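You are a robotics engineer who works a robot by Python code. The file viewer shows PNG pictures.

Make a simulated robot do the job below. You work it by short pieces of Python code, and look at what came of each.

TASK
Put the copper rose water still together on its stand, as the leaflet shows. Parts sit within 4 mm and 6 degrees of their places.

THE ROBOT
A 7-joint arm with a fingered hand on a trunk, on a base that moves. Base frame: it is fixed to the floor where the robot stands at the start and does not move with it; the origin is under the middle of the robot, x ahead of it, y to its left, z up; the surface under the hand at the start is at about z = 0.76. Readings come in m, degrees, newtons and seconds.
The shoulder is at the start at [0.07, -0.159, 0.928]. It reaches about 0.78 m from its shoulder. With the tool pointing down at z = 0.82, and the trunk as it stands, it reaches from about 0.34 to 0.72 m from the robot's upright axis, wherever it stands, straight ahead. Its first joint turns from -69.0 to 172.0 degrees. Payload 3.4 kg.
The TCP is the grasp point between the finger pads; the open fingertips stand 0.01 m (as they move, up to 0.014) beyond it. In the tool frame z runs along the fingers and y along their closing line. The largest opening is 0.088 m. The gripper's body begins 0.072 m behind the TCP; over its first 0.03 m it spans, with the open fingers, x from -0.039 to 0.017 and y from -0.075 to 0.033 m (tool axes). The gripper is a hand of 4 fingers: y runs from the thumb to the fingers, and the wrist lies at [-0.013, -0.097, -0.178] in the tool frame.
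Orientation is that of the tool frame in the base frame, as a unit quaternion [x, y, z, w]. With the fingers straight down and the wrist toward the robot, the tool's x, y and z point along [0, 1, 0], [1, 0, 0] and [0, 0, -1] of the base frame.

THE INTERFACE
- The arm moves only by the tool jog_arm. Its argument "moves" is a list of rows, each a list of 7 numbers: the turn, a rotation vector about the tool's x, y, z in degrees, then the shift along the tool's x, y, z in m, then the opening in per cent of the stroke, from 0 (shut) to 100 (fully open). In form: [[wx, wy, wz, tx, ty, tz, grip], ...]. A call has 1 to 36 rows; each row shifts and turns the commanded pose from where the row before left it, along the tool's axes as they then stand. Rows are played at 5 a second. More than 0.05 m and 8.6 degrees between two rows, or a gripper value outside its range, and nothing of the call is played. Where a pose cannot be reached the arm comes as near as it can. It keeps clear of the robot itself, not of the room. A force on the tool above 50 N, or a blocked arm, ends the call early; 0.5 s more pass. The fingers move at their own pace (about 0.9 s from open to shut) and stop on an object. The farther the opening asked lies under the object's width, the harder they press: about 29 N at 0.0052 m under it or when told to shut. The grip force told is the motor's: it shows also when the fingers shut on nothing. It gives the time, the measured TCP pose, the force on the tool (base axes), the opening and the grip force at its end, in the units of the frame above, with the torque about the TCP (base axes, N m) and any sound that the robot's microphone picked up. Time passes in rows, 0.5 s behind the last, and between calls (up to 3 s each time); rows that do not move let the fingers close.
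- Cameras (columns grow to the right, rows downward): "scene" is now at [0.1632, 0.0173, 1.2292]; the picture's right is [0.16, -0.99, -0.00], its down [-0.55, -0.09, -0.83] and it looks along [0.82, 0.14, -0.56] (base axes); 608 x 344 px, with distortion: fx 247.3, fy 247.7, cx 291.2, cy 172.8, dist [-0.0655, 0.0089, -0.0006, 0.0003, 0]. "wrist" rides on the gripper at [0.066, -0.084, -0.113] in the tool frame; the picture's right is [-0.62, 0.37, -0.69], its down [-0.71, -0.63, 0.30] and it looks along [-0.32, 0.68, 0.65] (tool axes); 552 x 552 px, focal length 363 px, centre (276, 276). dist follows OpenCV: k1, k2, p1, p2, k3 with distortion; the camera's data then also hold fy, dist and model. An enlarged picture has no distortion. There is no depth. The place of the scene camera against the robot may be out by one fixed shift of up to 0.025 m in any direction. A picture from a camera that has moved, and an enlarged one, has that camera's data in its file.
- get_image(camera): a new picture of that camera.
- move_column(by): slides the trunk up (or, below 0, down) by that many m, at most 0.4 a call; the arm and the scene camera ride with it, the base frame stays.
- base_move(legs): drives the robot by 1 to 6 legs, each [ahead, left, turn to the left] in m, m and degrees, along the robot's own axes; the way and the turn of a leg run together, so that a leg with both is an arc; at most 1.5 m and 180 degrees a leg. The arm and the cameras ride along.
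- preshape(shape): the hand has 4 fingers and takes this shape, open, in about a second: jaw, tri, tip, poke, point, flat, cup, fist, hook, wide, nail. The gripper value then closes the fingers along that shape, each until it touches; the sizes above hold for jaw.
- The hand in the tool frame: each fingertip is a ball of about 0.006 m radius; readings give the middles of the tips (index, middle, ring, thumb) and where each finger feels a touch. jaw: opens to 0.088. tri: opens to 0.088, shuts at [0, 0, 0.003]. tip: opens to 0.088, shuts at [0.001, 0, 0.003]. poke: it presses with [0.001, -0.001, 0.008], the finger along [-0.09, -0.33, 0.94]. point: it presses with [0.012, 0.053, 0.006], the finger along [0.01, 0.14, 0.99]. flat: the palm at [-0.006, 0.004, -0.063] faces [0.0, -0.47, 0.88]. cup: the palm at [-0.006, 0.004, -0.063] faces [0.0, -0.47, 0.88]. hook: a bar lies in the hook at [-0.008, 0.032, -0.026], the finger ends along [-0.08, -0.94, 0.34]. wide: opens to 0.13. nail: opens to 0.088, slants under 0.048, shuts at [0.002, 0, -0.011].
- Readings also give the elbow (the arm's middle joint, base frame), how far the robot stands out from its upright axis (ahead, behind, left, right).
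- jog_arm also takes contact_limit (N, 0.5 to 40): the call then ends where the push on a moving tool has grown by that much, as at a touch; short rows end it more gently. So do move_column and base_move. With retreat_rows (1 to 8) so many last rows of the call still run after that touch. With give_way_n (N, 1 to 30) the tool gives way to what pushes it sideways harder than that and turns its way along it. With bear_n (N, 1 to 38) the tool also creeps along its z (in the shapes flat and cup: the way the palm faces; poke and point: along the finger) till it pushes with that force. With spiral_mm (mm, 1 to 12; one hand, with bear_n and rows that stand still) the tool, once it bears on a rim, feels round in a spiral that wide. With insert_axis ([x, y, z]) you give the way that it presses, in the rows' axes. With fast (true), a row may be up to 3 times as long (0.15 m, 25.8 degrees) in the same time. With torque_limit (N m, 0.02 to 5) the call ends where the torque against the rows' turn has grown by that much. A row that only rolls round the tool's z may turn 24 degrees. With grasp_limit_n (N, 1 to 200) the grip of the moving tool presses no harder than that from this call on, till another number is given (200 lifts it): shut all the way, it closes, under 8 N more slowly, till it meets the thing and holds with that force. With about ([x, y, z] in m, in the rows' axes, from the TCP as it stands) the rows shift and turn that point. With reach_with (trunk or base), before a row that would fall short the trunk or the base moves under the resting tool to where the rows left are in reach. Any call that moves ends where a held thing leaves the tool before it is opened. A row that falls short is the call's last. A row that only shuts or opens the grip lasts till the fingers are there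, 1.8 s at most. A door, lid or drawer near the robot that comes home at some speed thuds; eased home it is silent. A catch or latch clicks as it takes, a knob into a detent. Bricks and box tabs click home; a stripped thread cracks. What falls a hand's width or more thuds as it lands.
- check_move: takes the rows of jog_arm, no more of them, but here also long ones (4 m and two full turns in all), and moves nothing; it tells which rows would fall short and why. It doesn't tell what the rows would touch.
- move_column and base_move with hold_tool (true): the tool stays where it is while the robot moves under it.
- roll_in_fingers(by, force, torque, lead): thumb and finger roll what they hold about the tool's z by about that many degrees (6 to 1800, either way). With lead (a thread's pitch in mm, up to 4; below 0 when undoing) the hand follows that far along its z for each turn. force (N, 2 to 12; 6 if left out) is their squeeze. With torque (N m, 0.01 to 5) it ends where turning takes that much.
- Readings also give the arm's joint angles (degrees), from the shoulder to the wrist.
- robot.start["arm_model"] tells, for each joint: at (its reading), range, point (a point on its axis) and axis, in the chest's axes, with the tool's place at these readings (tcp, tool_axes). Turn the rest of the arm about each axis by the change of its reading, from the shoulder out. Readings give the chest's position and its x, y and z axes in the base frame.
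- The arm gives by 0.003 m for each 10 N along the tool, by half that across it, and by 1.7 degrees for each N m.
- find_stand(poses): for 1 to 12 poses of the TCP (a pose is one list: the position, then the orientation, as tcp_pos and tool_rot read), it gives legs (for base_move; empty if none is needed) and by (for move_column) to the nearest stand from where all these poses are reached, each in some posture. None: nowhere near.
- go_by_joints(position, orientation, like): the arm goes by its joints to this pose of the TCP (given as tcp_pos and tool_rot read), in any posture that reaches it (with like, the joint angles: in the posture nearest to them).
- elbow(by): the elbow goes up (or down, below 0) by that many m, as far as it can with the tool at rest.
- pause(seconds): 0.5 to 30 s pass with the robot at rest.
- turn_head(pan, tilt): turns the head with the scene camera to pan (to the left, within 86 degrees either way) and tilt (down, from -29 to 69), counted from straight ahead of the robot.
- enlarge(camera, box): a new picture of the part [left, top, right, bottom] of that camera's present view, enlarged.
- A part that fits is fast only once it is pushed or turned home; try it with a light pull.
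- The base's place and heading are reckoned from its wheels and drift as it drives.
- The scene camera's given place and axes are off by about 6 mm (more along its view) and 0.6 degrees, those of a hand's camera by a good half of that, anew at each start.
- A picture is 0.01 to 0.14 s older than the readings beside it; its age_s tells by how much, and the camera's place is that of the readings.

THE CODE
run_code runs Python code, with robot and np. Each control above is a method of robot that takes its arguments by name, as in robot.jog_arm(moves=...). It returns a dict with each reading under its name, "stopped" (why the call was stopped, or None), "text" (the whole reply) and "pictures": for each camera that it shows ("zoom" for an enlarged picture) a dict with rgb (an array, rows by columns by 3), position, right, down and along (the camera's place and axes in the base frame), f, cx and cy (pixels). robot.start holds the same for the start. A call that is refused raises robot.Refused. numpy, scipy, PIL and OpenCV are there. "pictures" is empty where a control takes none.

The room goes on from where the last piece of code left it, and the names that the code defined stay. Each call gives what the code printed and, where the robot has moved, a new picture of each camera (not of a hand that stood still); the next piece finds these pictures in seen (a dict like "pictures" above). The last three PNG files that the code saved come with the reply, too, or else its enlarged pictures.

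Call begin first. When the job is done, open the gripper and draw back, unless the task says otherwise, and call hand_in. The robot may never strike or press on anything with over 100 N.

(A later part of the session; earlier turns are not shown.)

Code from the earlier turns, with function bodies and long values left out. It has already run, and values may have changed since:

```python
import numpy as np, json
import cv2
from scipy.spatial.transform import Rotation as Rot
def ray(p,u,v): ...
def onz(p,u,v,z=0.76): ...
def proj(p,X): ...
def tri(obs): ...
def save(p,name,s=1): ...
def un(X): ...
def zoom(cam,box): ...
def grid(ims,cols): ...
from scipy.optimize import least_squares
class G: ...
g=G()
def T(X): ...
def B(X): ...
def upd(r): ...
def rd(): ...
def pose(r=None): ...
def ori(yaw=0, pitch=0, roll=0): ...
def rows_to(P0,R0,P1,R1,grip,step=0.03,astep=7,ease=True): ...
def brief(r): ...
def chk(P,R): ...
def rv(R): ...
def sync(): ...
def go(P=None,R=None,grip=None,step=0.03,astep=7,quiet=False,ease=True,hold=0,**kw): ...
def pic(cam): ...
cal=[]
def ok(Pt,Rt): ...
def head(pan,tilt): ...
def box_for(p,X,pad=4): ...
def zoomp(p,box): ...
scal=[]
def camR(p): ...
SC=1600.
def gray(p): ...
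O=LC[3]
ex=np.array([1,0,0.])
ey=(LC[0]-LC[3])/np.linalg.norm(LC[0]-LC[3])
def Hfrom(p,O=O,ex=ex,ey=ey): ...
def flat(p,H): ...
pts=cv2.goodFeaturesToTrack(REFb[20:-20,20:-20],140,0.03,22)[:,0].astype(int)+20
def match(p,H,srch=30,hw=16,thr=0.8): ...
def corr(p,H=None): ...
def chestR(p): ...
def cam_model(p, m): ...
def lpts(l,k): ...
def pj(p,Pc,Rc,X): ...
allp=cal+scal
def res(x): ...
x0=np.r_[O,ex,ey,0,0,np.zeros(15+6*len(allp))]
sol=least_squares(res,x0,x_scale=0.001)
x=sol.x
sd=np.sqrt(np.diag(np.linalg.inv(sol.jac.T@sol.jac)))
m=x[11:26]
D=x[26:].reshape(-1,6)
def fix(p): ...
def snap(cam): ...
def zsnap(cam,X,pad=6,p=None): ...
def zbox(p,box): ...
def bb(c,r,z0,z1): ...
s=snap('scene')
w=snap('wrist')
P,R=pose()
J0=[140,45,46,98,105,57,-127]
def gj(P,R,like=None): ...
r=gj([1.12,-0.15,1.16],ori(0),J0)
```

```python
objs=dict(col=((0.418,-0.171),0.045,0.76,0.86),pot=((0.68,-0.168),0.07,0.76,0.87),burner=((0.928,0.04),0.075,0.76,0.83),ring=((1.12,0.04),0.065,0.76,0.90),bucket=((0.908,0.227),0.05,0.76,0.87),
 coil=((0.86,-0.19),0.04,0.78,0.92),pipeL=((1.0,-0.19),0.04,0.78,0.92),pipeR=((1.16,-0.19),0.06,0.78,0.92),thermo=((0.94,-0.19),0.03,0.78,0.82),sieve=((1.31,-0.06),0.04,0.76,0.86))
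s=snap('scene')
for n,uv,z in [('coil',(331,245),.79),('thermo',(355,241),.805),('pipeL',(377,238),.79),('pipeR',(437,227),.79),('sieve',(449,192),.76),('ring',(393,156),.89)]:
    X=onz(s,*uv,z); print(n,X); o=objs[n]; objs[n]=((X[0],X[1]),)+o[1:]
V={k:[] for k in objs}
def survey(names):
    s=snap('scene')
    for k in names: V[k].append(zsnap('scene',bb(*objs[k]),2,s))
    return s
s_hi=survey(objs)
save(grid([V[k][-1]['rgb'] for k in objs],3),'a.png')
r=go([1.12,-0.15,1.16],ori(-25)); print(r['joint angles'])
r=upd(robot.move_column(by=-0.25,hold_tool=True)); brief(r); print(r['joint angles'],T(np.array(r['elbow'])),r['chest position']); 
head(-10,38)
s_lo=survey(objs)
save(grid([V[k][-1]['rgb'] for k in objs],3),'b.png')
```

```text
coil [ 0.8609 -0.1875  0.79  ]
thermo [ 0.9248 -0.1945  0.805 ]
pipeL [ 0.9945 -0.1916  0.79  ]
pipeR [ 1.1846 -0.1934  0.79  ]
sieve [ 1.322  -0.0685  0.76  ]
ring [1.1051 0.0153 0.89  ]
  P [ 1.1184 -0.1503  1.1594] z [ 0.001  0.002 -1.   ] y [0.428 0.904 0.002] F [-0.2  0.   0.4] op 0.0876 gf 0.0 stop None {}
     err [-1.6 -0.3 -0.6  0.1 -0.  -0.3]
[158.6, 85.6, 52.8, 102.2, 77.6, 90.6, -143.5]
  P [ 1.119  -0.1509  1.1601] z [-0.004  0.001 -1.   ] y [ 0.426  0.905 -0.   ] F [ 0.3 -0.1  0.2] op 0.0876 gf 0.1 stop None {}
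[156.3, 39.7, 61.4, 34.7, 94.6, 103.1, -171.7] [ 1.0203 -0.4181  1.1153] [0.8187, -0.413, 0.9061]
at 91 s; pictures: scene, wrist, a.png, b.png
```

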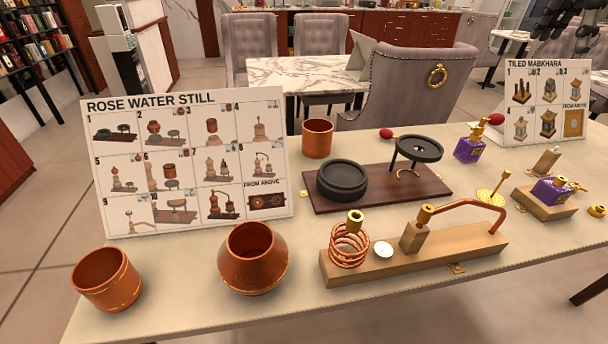

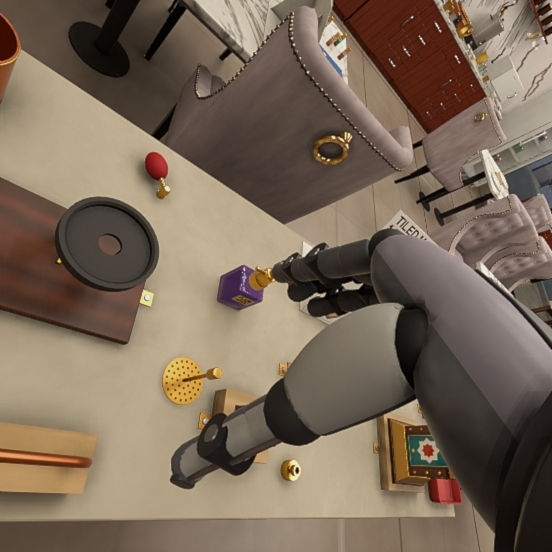

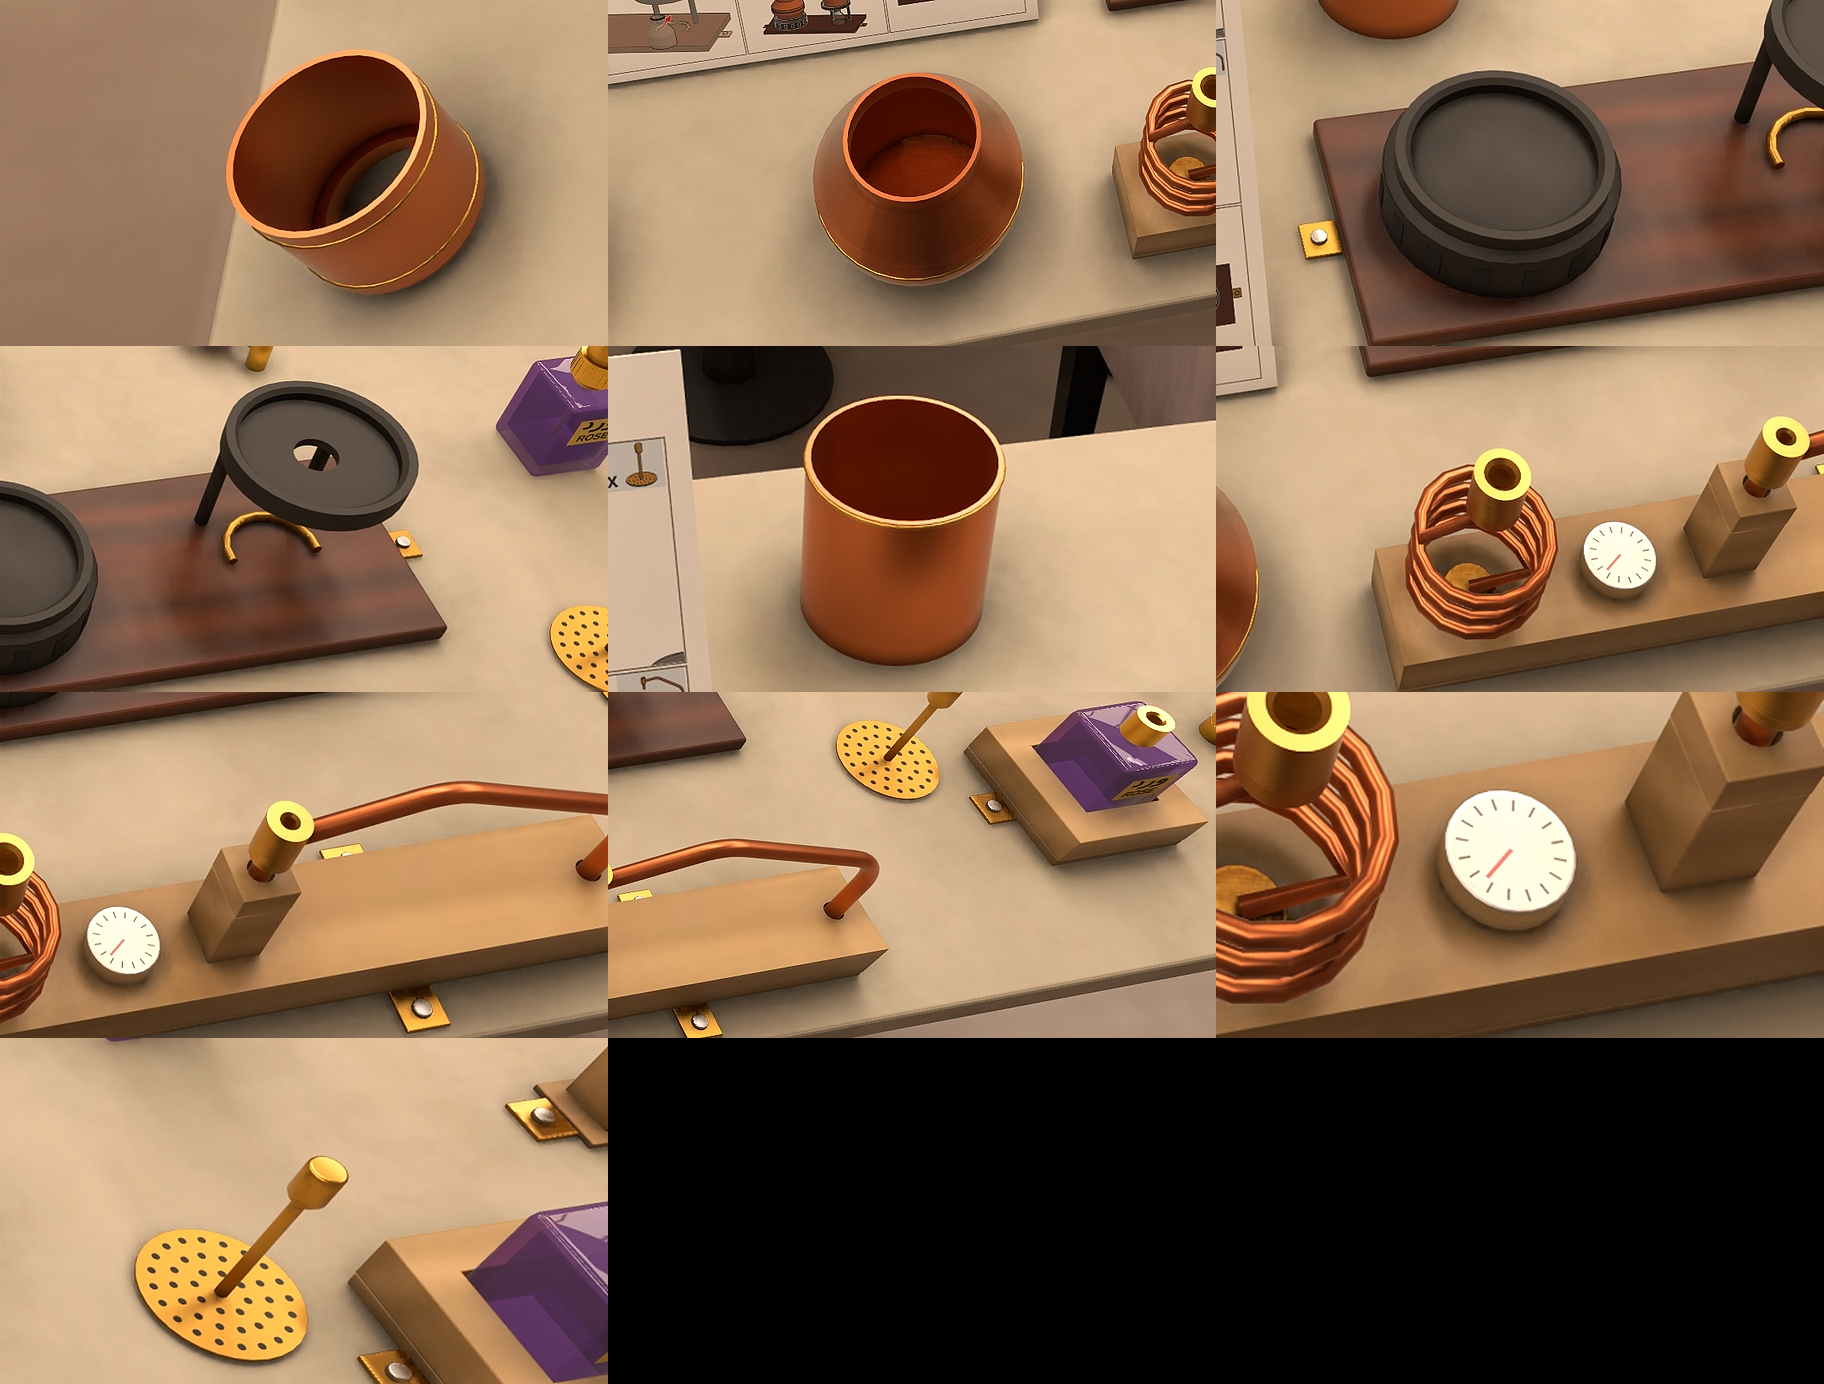

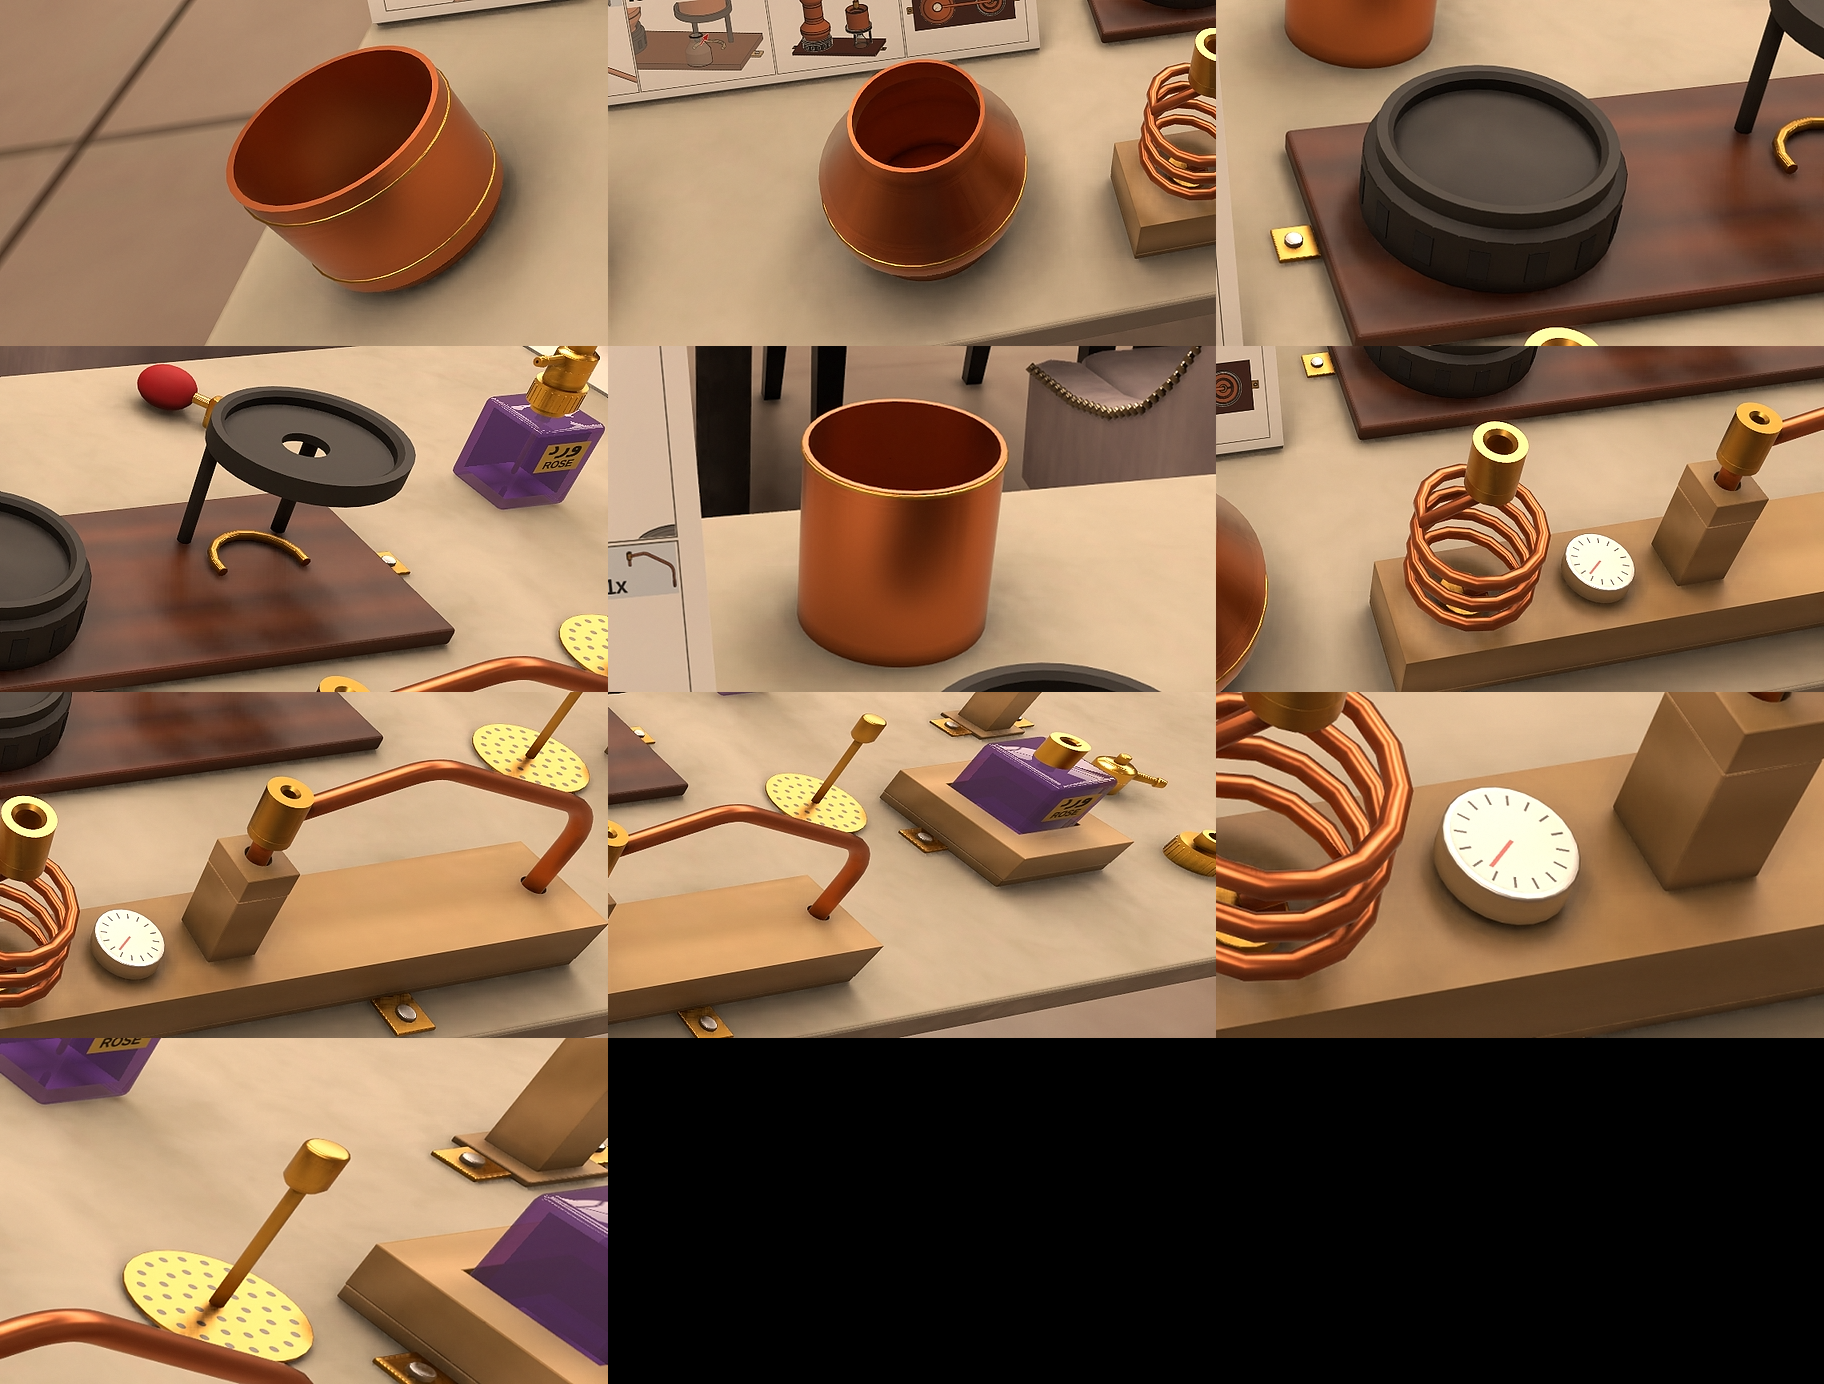

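```python
r=upd(robot.move_column(by=0.22,hold_tool=True)); brief(r); print(r['joint angles'],r['chest position'])
from scipy.ndimage import map_coordinates, gaussian_filter
def cpts(c,a,axis=None):
    if axis is None: e1,e2=np.array([1,0,0.]),np.array([0,1,0.])
    else:
        ax=np.array(axis)/np.linalg.norm(axis); e1=np.cross([0,1,0],ax); e1/=np.linalg.norm(e1); e2=np.cross(ax,e1)
    return np.array(c[:3])+c[3]*(np.cos(a)[:,None]*e1+np.sin(a)[:,None]*e2)
def edges(p,c,pol,srch,arc=(0,360),n=90,axis=None,mn=1.5):
    a=np.radians(np.linspace(arc[0],arc[1],n,endpoint=False))
    q=proj(p,cpts(c,a,axis)); t=proj(p,cpts(c,a+0.01,axis))-q; t/=np.linalg.norm(t,axis=1)[:,None]
    nn=np.c_[t[:,1],-t[:,0]]; nn*=np.sign(((q-proj(p,np.array(c[:3])))*nn).sum(1))[:,None]
    im=np.asarray(p['rgb']).astype(np.float32); H,W=im.shape[:2]
    s=np.arange(-srch-1,srch+1.01,0.25); Q=q[:,None]+s[None,:,None]*nn[:,None]-0.5
    pr=np.stack([map_coordinates(gaussian_filter(im[...,k],0.8),[Q[...,1],Q[...,0]],order=1,mode='nearest') for k in range(3)],-1)
    d=np.gradient(pr,axis=1)*4
    sc=np.linalg.norm(d,axis=2)/1.7 if pol==0 else pol*(d@np.array([.3,.55,.15]))
    sc=sc[:,4:-4]; s=s[4:-4]; j=(sc*np.exp(-0.25*(s/srch)**2)).argmax(1); v=sc[np.arange(n),j]
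    good=(v>mn)&(j>0)&(j<len(s)-1)&(q[:,0]>3)&(q[:,0]<W-3)&(q[:,1]>3)&(q[:,1]<H-3)
    return a[good],(q+s[j][:,None]*nn)[good],nn[good]
def fitc(views,c,pol=0,srch=(6,3,2),arcs=None,fixed=(),verbose=True,name=''):
    c=np.array(c,float); free=[i for i in range(4) if i not in fixed]
    for sr in srch:
        E=[edges(p,c,pol,sr,(0,360) if arcs is None else arcs[i]) for i,p in enumerate(views)]
        def f(x):
            cc=c.copy(); cc[free]=x
            return np.concatenate([((proj(p,cpts(cc,a))-q)*nn).sum(1) for p,(a,q,nn) in zip(views,E) if len(a)])
        s=least_squares(f,c[free],loss='cauchy',f_scale=0.8,x_scale=0.001); c[free]=s.x
    if verbose: print(name,c,'n',[len(e[0]) for e in E],'med px',np.median(np.abs(s.fun)).round(2))
    return c
def draw(p,circles=(),points=(),lines=(),s=1):
    im=cv2.resize(np.asarray(p['rgb']).astype(np.uint8),None,fx=s,fy=s,interpolation=cv2.INTER_CUBIC)
    cols=[(0,255,0),(0,255,255),(255,0,255),(80,80,255),(255,255,255)]
    for i,c in enumerate(circles):
        q=proj(p,cpts(c,np.radians(np.arange(0,360,6.)),c[4:7] if len(c)>4 else None))*s-0.5
        for x,y in q:
            if abs(x)<5000 and abs(y)<5000: cv2.circle(im,(int(x*16),int(y*16)),12,cols[i%5],-1,cv2.LINE_AA,4)
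    for X in points:
        x,y=proj(p,np.array(X[:3]))[0]*s-0.5
        if abs(x)<5000 and abs(y)<5000: cv2.drawMarker(im,(int(round(x)),int(round(y))),(0,255,0),cv2.MARKER_CROSS,9,1)
    for A,Bp in lines:
        q=proj(p,np.array([A,Bp]))*s-0.5; cv2.line(im,tuple((q[0]*16).astype(int).tolist()),tuple((q[1]*16).astype(int).tolist()),(0,255,255),1,cv2.LINE_AA,4)
    return im
cen=dict(col=[(327,145),(333,127)],pot=[(306,138),(308,116)],burner=[(286,153),(278,140)],ring=[(319,100),(311,92)],bucket=[(297,113),(297,100)],coil=[(286,127),(282,95)],pipeL=[(290,129),(290,101)],thermo=[(294,160),(294,153)],sieve=[(327,132),(326,114)],pipeR=[(227,220),(211,220)])
edge=dict(col=(419,115),pot=(369,138),burner=(384,153),ring=(410,110),bucket=(392,118),coil=(315,128),pipeL=(313,131),thermo=(359,165),sieve=(348,137),pipeR=(238,222))
C={}
for k,v in cen.items():
    X,e=tri([(V[k][i],*v[i]) for i in range(2)]); rr=np.linalg.norm(onz(V[k][0],*edge[k],X[2])-X); print(k,X,e,rr); C[k]=np.r_[X,rr]
for k,pol in dict(col=1,pot=1,bucket=1,coil=-1,pipeL=-1,thermo=-1,burner=1,ring=1).items(): C[k]=fitc(V[k],C[k],pol,name=k)
save(grid([draw(V[k][i],[C[k]]) for k in ['col','pot','burner','ring','bucket','coil'] for i in (0,1)],3),'a.png')
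```

```text
P [ 1.1193 -0.1497  1.1594] z [-0.002  0.001 -1.   ] y [ 0.426  0.905 -0.   ] F [-0.3  0.2 -0.7] op 0.0876 gf 0.1 stop None {}
[159.8, 81.7, 54.0, 98.1, 80.3, 92.2, -144.8] [0.8215, -0.4126, 1.1243]
col [ 0.4336 -0.1758  0.8481] [0.0004 0.0004] 0.037547506109890647
pot [ 0.6822 -0.1665  0.8565] [0.0007 0.0007] 0.03745003085292607
burner [0.9243 0.0398 0.8082] [0.0001 0.0001] 0.0542715645071888
ring [1.1267 0.0376 0.8703] [0.0012 0.0012] 0.05417502029161785
bucket [0.9084 0.232  0.8495] [0.0001 0.0001] 0.04591312334215948
coil [ 0.8478 -0.1938  0.9163] [0.0003 0.0003] 0.012538173017669694
pipeL [ 0.9785 -0.195   0.9081] [0.0002 0.0002] 0.00973299476158691
thermo [ 0.9232 -0.1952  0.8077] [0.0002 0.0002] 0.017304161000892868
sieve [ 1.3184 -0.0717  0.8446] [0.0003 0.0003] 0.007725974169488949
pipeR [ 1.1761 -0.1975  0.7985] [0.0004 0.0004] 0.006909468319540581
col [ 0.4333 -0.1729  0.8472  0.0375] n [90, 90] med px 0.2
pot [ 0.6822 -0.1653  0.8589  0.0375] n [90, 90] med px 0.02
bucket [0.9078 0.2308 0.8512 0.0454] n [90, 90] med px 0.03
coil [ 0.8479 -0.1951  0.9175  0.0121] n [90, 90] med px 0.01
pipeL [ 0.9778 -0.1958  0.9095  0.01  ] n [90, 89] med px 0.23
thermo [ 0.9227 -0.1954  0.8098  0.0174] n [90, 90] med px 0.49
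burner [0.923  0.034  0.8136 0.0516] n [82, 87] med px 0.29
ring [1.1321 0.0442 0.8645 0.0536] n [84, 42] med px 0.21
at 94 s; pictures: scene, wrist, a.png
```

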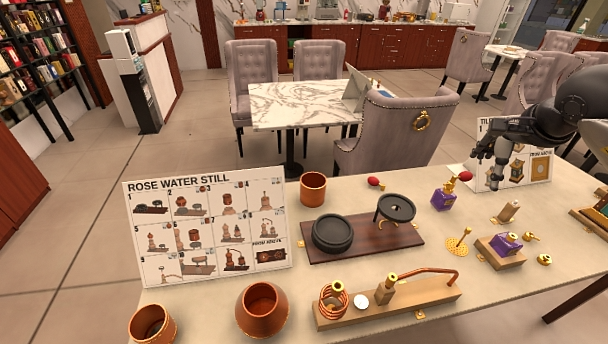

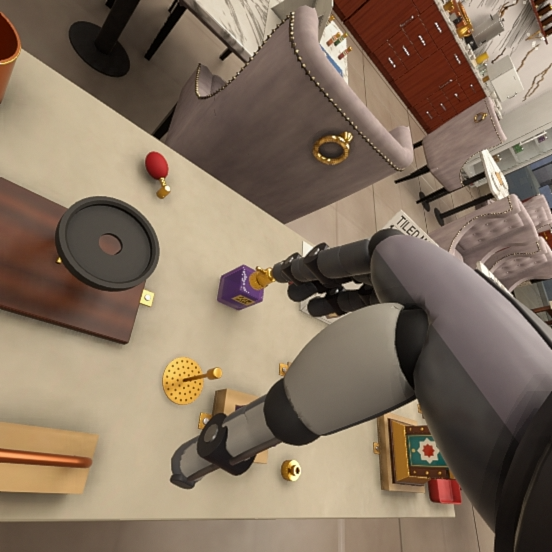

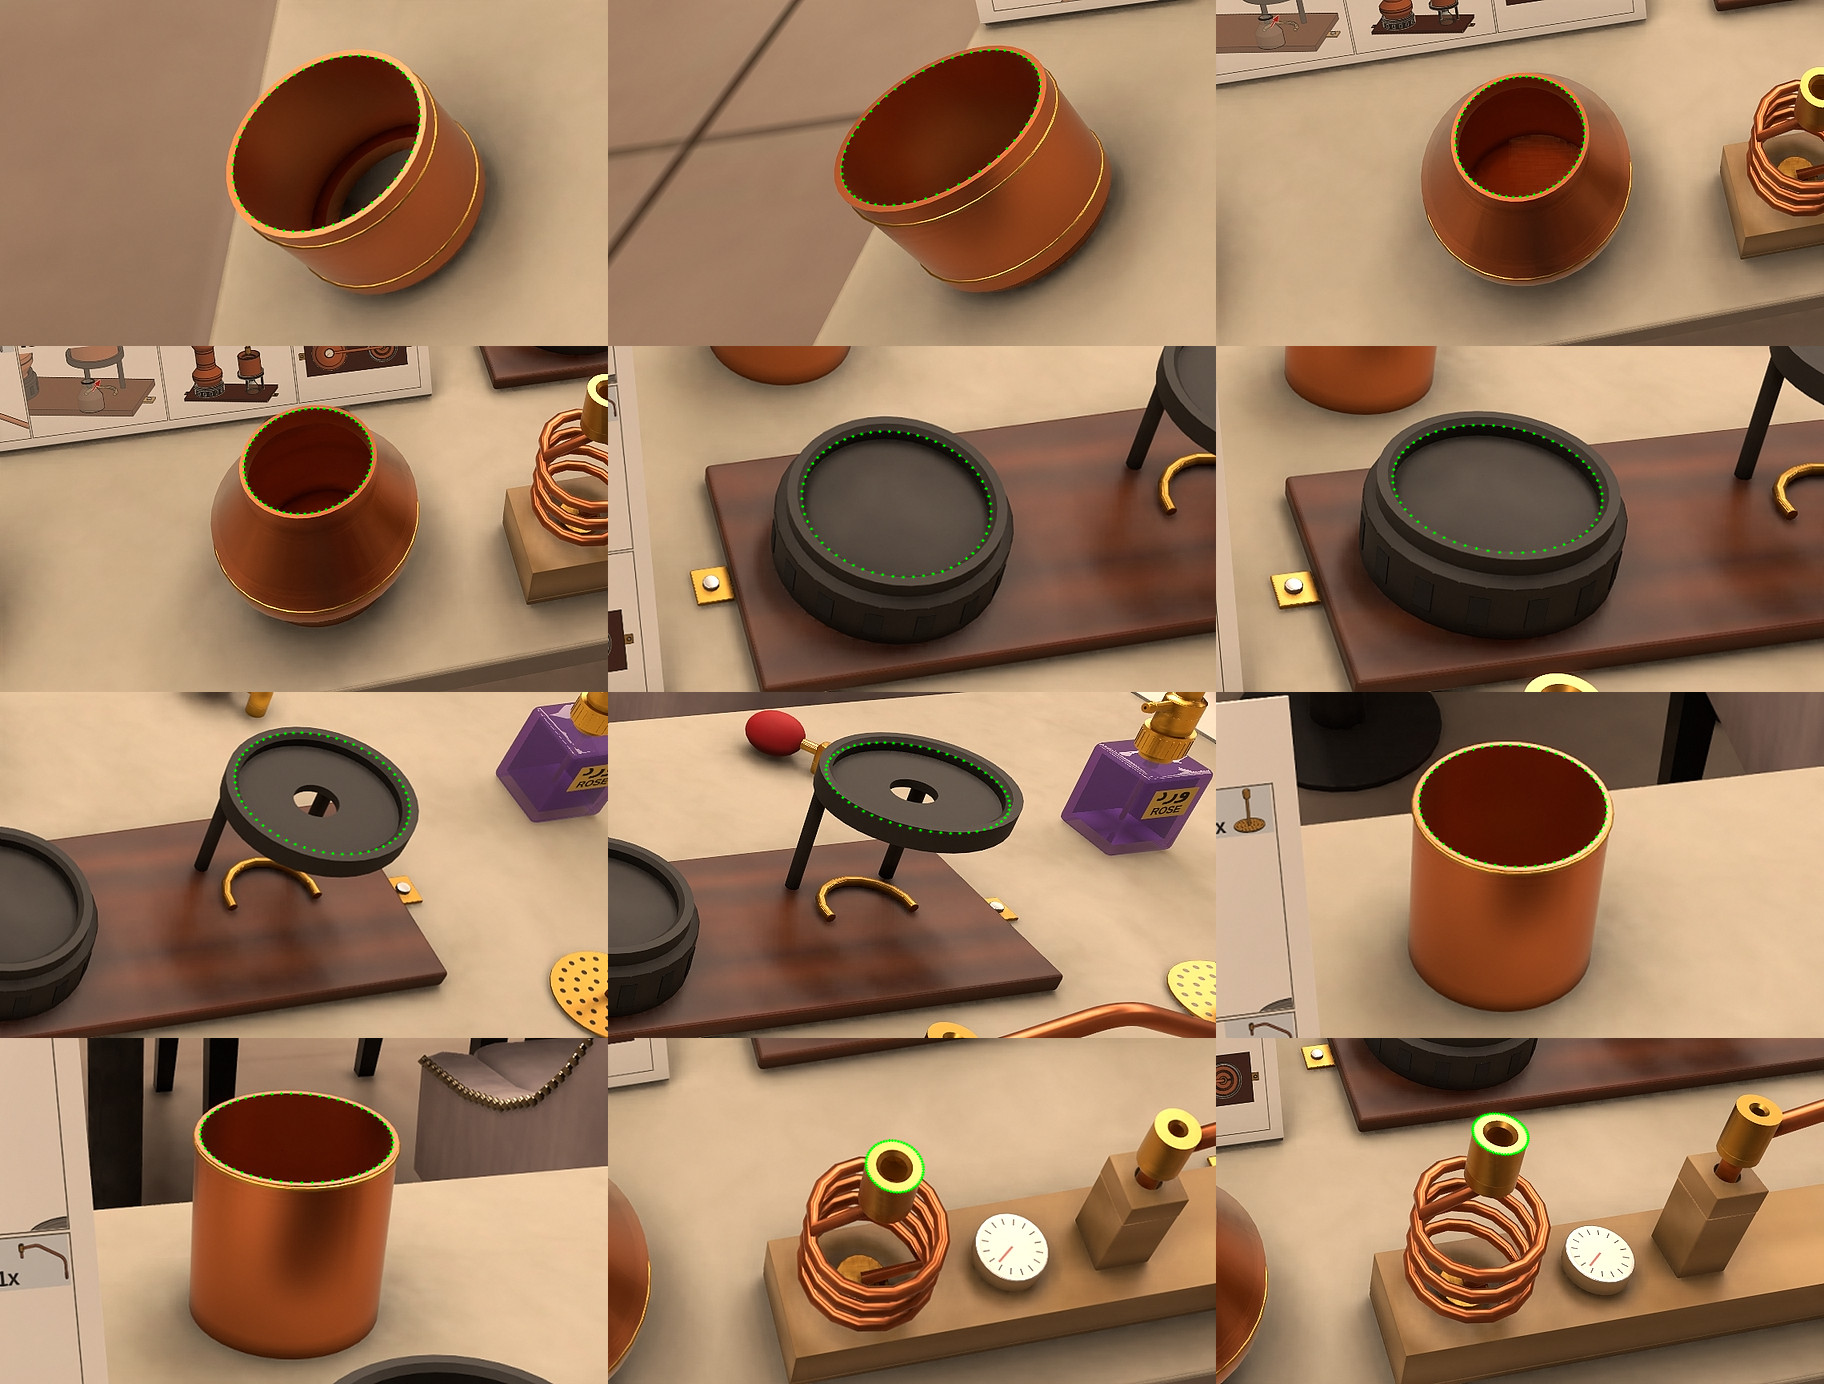

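```python
C['burnerO']=fitc(V['burner'],[0.9243,0.0385,0.8095,0.0585],0,name='burnerO',srch=(4,3,2))
C['ringO']=fitc(V['ring'],[1.1267,0.0376,0.8703,0.0585],0,name='ringO',srch=(4,3,2))
C['ringH']=fitc(V['ring'],[1.1267,0.0376,0.8643,0.0135],0,name='ringH',srch=(5,3,2))
C['sieveD']=fitc(V['sieve'],[1.3184,-0.0717,0.765,0.0345],0,name='sieveD',srch=(6,3,2))
C['burnerI']=fitc(V['burner'],[*C['burnerO'][:3],0.051],1,name='burnerI',srch=(3,2),arcs=[(10,170)]*2,fixed=(0,1,2))
C['ringI']=fitc(V['ring'],[*C['ringO'][:3],0.051],1,name='ringI',srch=(3,2),arcs=[(-20,150)]*2,fixed=(0,1,2))
for k,r0 in dict(col=0.0405,pot=0.0405,bucket=0.048).items(): fitc(V[k],[*C[k][:3],r0],0,srch=(2,2),fixed=(0,1,2),name=k+'O')
fitc(V['coil'],[*C['coil'][:3],0.007],1,srch=(3,2),fixed=(0,1,2),name='coilI')
fitc(V['pipeL'],[*C['pipeL'][:3],0.004],1,srch=(3,2),fixed=(0,1,2),name='pipeI')
wv=[fix(p) for p in cal]
for i in (0,2,4,5,6): fitc([wv[i]],C['pot'],1,srch=(6,3,2),name='pot w%d'%i,fixed=(2,))
fitc([wv[i] for i in (0,2,4,5,6)]+V['pot'],C['pot'],1,name='pot all')
w=snap('wrist'); zr=zsnap('wrist',bb(C['ringO'],0.06,0.86,0.875),4,w); fitc([zr],C['ringO'],0,name='ring wrist',fixed=(2,)); fitc([zr],C['ringO'],0,name='ring wrist',fixed=(3,))
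ims=[draw(V['burner'][i],[C['burnerO'],C['burnerI']]) for i in (0,1)]+[draw(V['ring'][i],[C['ringO'],C['ringI'],C['ringH']]) for i in (0,1)]+[draw(V['sieve'][i],[C['sieveD']]) for i in (0,1)]
save(grid(ims,3),'a.png'); save(draw(zr,[C['ringO'],C['ringI'],C['ringH']]),'b.png')
```

```text
burnerO [0.921  0.033  0.8159 0.0573] n [64, 65] med px 0.51
ringO [1.1233 0.0341 0.8763 0.058 ] n [89, 89] med px 0.06
ringH [1.1232 0.034  0.8674 0.0139] n [86, 89] med px 0.03
sieveD [ 1.3107 -0.0769  0.7705  0.0329] n [42, 24] med px 0.77
burnerI [0.921  0.033  0.8159 0.0502] n [70, 90] med px 0.63
ringI [1.1233 0.0341 0.8763 0.0525] n [90, 90] med px 0.14
colO [ 0.4333 -0.1729  0.8472  0.0401] n [90, 90] med px 0.14
potO [ 0.6822 -0.1653  0.8589  0.0402] n [90, 89] med px 0.15
bucketO [0.9078 0.2308 0.8512 0.048 ] n [84, 77] med px 0.24
coilI [ 0.8479 -0.1951  0.9175  0.0077] n [90, 90] med px 0.09
pipeI [ 0.9778 -0.1958  0.9095  0.0044] n [90, 87] med px 0.19
pot w0 [ 0.6829 -0.1663  0.8589  0.0375] n [54] med px 0.02
pot w2 [ 0.6833 -0.167   0.8589  0.0375] n [90] med px 0.02
pot w4 [ 0.6829 -0.1657  0.8589  0.0375] n [90] med px 0.01
pot w5 [ 0.6824 -0.1671  0.8589  0.0372] n [63] med px 0.02
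pot w6 [ 0.6834 -0.1687  0.8589  0.0375] n [90] med px 0.02
pot all [ 0.6824 -0.1671  0.8616  0.0373] n [54, 90, 90, 62, 90, 90, 90] med px 0.49
ring wrist [1.1228 0.0329 0.8763 0.058 ] n [90] med px 0.23
ring wrist [1.1228 0.0331 0.8759 0.058 ] n [90] med px 0.23
at 94 s; pictures: a.png, b.png
```

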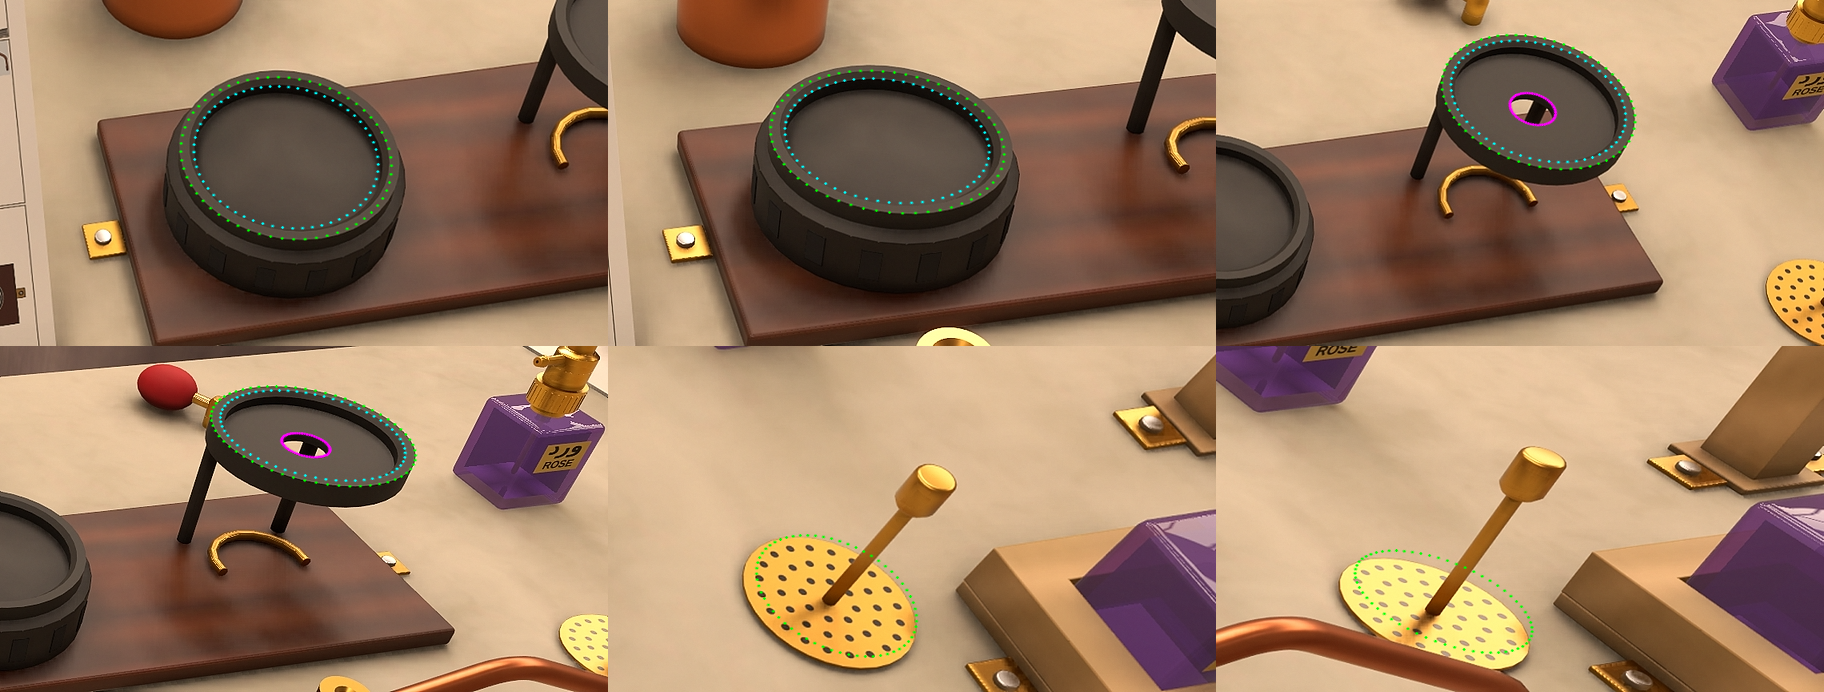

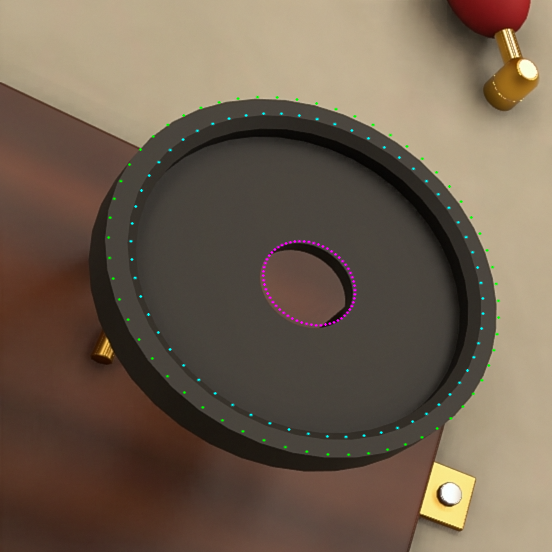

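```python
r=go([0.95,-0.12,1.12],ori(-25),quiet=True)
def grip(v,**kw):
    g.grip=v; r=upd(robot.jog_arm(moves=[[0,0,0,0,0,0,float(v)]],**kw)); return r
def shape(s):
    g.grip=100; return upd(robot.preshape(shape=s))
for sh,vals in [('wide',(100,85,75,62,50)),('tri',(100,50,25,10)),('tip',(100,25,10)),('jaw',(100,50,25,10))]:
    shape(sh)
    for v in vals:
        r=grip(v); print(sh,v,r['opening'],r['fingertips'])
shape('wide'); grip(85)
```

```text
wide 100 0.1303 [[0.0047, 0.0694, -0.0127], [-0.0081, 0.0709, -0.0114], [-0.0234, 0.0714, -0.0142], [0.0005, -0.0705, -0.013]]
wide 85 0.1111 [[0.0049, 0.06, -0.0052], [-0.009, 0.0603, -0.003], [-0.0234, 0.0608, -0.0065], [-0.0007, -0.0613, -0.0055]]
wide 75 0.0989 [[0.0053, 0.0546, -0.0012], [-0.0089, 0.0551, 0.0011], [-0.0232, 0.0555, -0.0024], [-0.0002, -0.0549, -0.0014]]
wide 62 0.0812 [[0.0047, 0.044, 0.0042], [-0.0086, 0.0461, 0.0035], [-0.0231, 0.0471, -0.0006], [0.0004, -0.0455, 0.0026]]
wide 50 0.0683 [[0.0048, 0.0393, 0.005], [-0.0089, 0.038, 0.0025], [-0.0234, 0.0394, 0.0004], [-0.0002, -0.038, 0.0033]]
tri 100 0.0814 [[0.0067, 0.048, 0.0023], [-0.007, 0.0497, 0.0028], [-0.0209, -0.0054, -0.0475], [-0.0001, -0.0499, 0.001]]
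tri 50 0.0436 [[0.0073, 0.0295, 0.005], [-0.0069, 0.0281, 0.004], [-0.0209, -0.0054, -0.0475], [-0.0011, -0.026, 0.0037]]
tri 25 0.022 [[0.0077, 0.017, 0.0029], [-0.0064, 0.0177, 0.0028], [-0.0209, -0.0054, -0.0475], [0.0, -0.0169, 0.002]]
tri 10 0.0092 [[0.0071, 0.0094, 0.0034], [-0.0066, 0.0097, 0.0033], [-0.0209, -0.0054, -0.0475], [0.0003, -0.0096, 0.0021]]
tip 100 0.083 [[0.0004, 0.0481, 0.0022], [-0.0069, -0.0029, -0.0389], [-0.0209, -0.0054, -0.0475], [0.0001, -0.0506, 0.001]]
tip 25 0.0179 [[0.0004, 0.0165, 0.0028], [-0.0072, -0.002, -0.0404], [-0.0209, -0.0054, -0.0475], [-0.0004, -0.0157, 0.0026]]
tip 10 0.0091 [[0.0017, 0.0035, 0.0016], [-0.0072, -0.0036, -0.0422], [-0.0207, -0.0059, -0.0492], [-0.0001, -0.0043, -0.0003]]
jaw 100 0.087 [[0.0055, 0.0471, 0.0029], [-0.0097, 0.05, 0.0036], [-0.0237, 0.0507, 0.0008], [-0.0002, -0.0498, 0.0009]]
jaw 50 0.043 [[0.0047, 0.028, 0.0036], [-0.0091, 0.0275, 0.0023], [-0.0236, 0.0279, 0.0], [0.0011, -0.0286, 0.0016]]
jaw 25 0.0201 [[0.0044, 0.0169, 0.0031], [-0.0093, 0.0172, 0.003], [-0.0233, 0.0181, -0.0001], [-0.0001, -0.0155, 0.0022]]
jaw 10 0.0068 [[0.0052, 0.0088, 0.0023], [-0.0092, 0.0098, 0.0027], [-0.0227, 0.0111, 0.0007], [-0.0001, -0.0093, 0.0023]]
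at 120 s; pictures: scene, wrist
```

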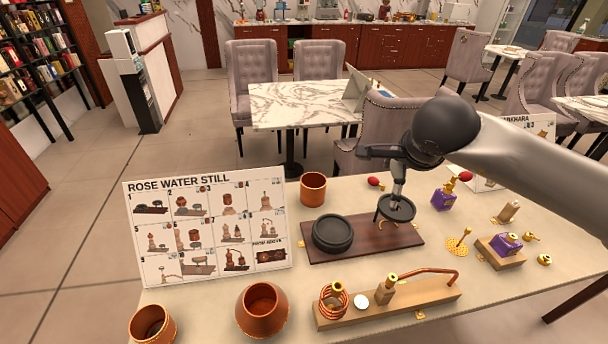

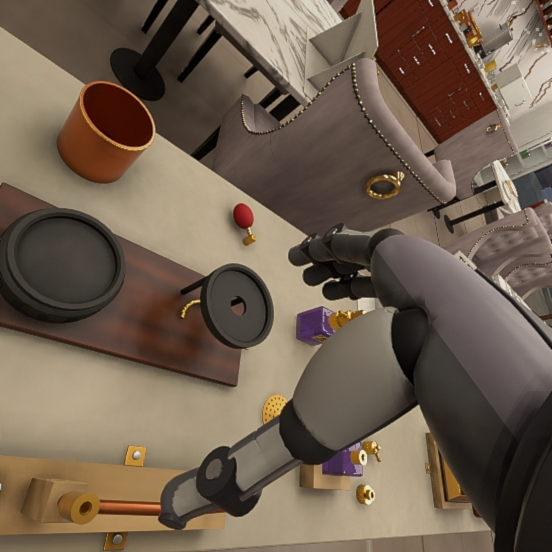

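```python
shape('tri')
head(-10,50)
bv=[]
zb=zsnap('wrist',bb(C['burnerO'],0.065,0.80,0.82),4); bv.append(zb)
go([0.93,-0.01,1.0],ori(0),quiet=True,hold=2)
zb=zsnap('wrist',bb(C['burnerO'],0.065,0.80,0.82),4); bv.append(zb)
C['burnerO']=fitc(bv+V['burner'],[0.923,0.034,0.816,0.0605],0,name='burnerO',srch=(6,4,2))
for b_ in bv: fitc([b_],C['burnerO'],0,fixed=(2,))
C['burnerI']=fitc(bv+V['burner'],[*C['burnerO'][:3],0.0545],0,name='burnerI',srch=(3,2),fixed=(0,1,2))
save(grid([draw(p,[C['burnerO'],C['burnerI']]) for p in bv+V['burner']],2),'a.png',1.4)
go([0.93,-0.03,1.05],ori(0),quiet=True)
print(ok([0.6828,-0.1665,0.95],ori(15)),g.chk)
r=go([0.6828,-0.1665,1.0],ori(15),quiet=True); r=go([0.6828,-0.1665,0.91],ori(15),hold=2); print(r['joint angles'],T(np.array(r['elbow'])))
```

```text
burnerO [0.9232 0.0331 0.8174 0.06  ] n [89, 74, 87, 87] med px 0.48
 [0.9232 0.033  0.8174 0.06  ] n [89] med px 0.24
 [0.9238 0.0328 0.8174 0.0598] n [89] med px 0.24
burnerI [0.9232 0.0331 0.8174 0.0545] n [90, 73, 90, 90] med px 0.48
True every row is in reach
fingertips at the last pose, as now bent (base frame): [[0.672, 0.039, 0.948], [0.684, 0.045, 0.947], [0.723, 0.003, 0.996], [0.725, -0.046, 0.949]]
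  P [ 0.6812 -0.1653  0.911 ] z [ 0.  0. -1.] y [-0.254  0.967  0.   ] F [0.7 0.  0.4] op 0.0789 gf 0.0 stop None {'mean force': [-0.07, 0.27, -0.05]}
     err [-1.6  1.2  1.   0.   0.  -0.3]
[116.0, 29.4, 57.6, 127.6, 55.1, 59.0, -83.4] [ 0.9776 -0.2881  1.2235]
at 134 s; pictures: scene, wrist, a.png
```

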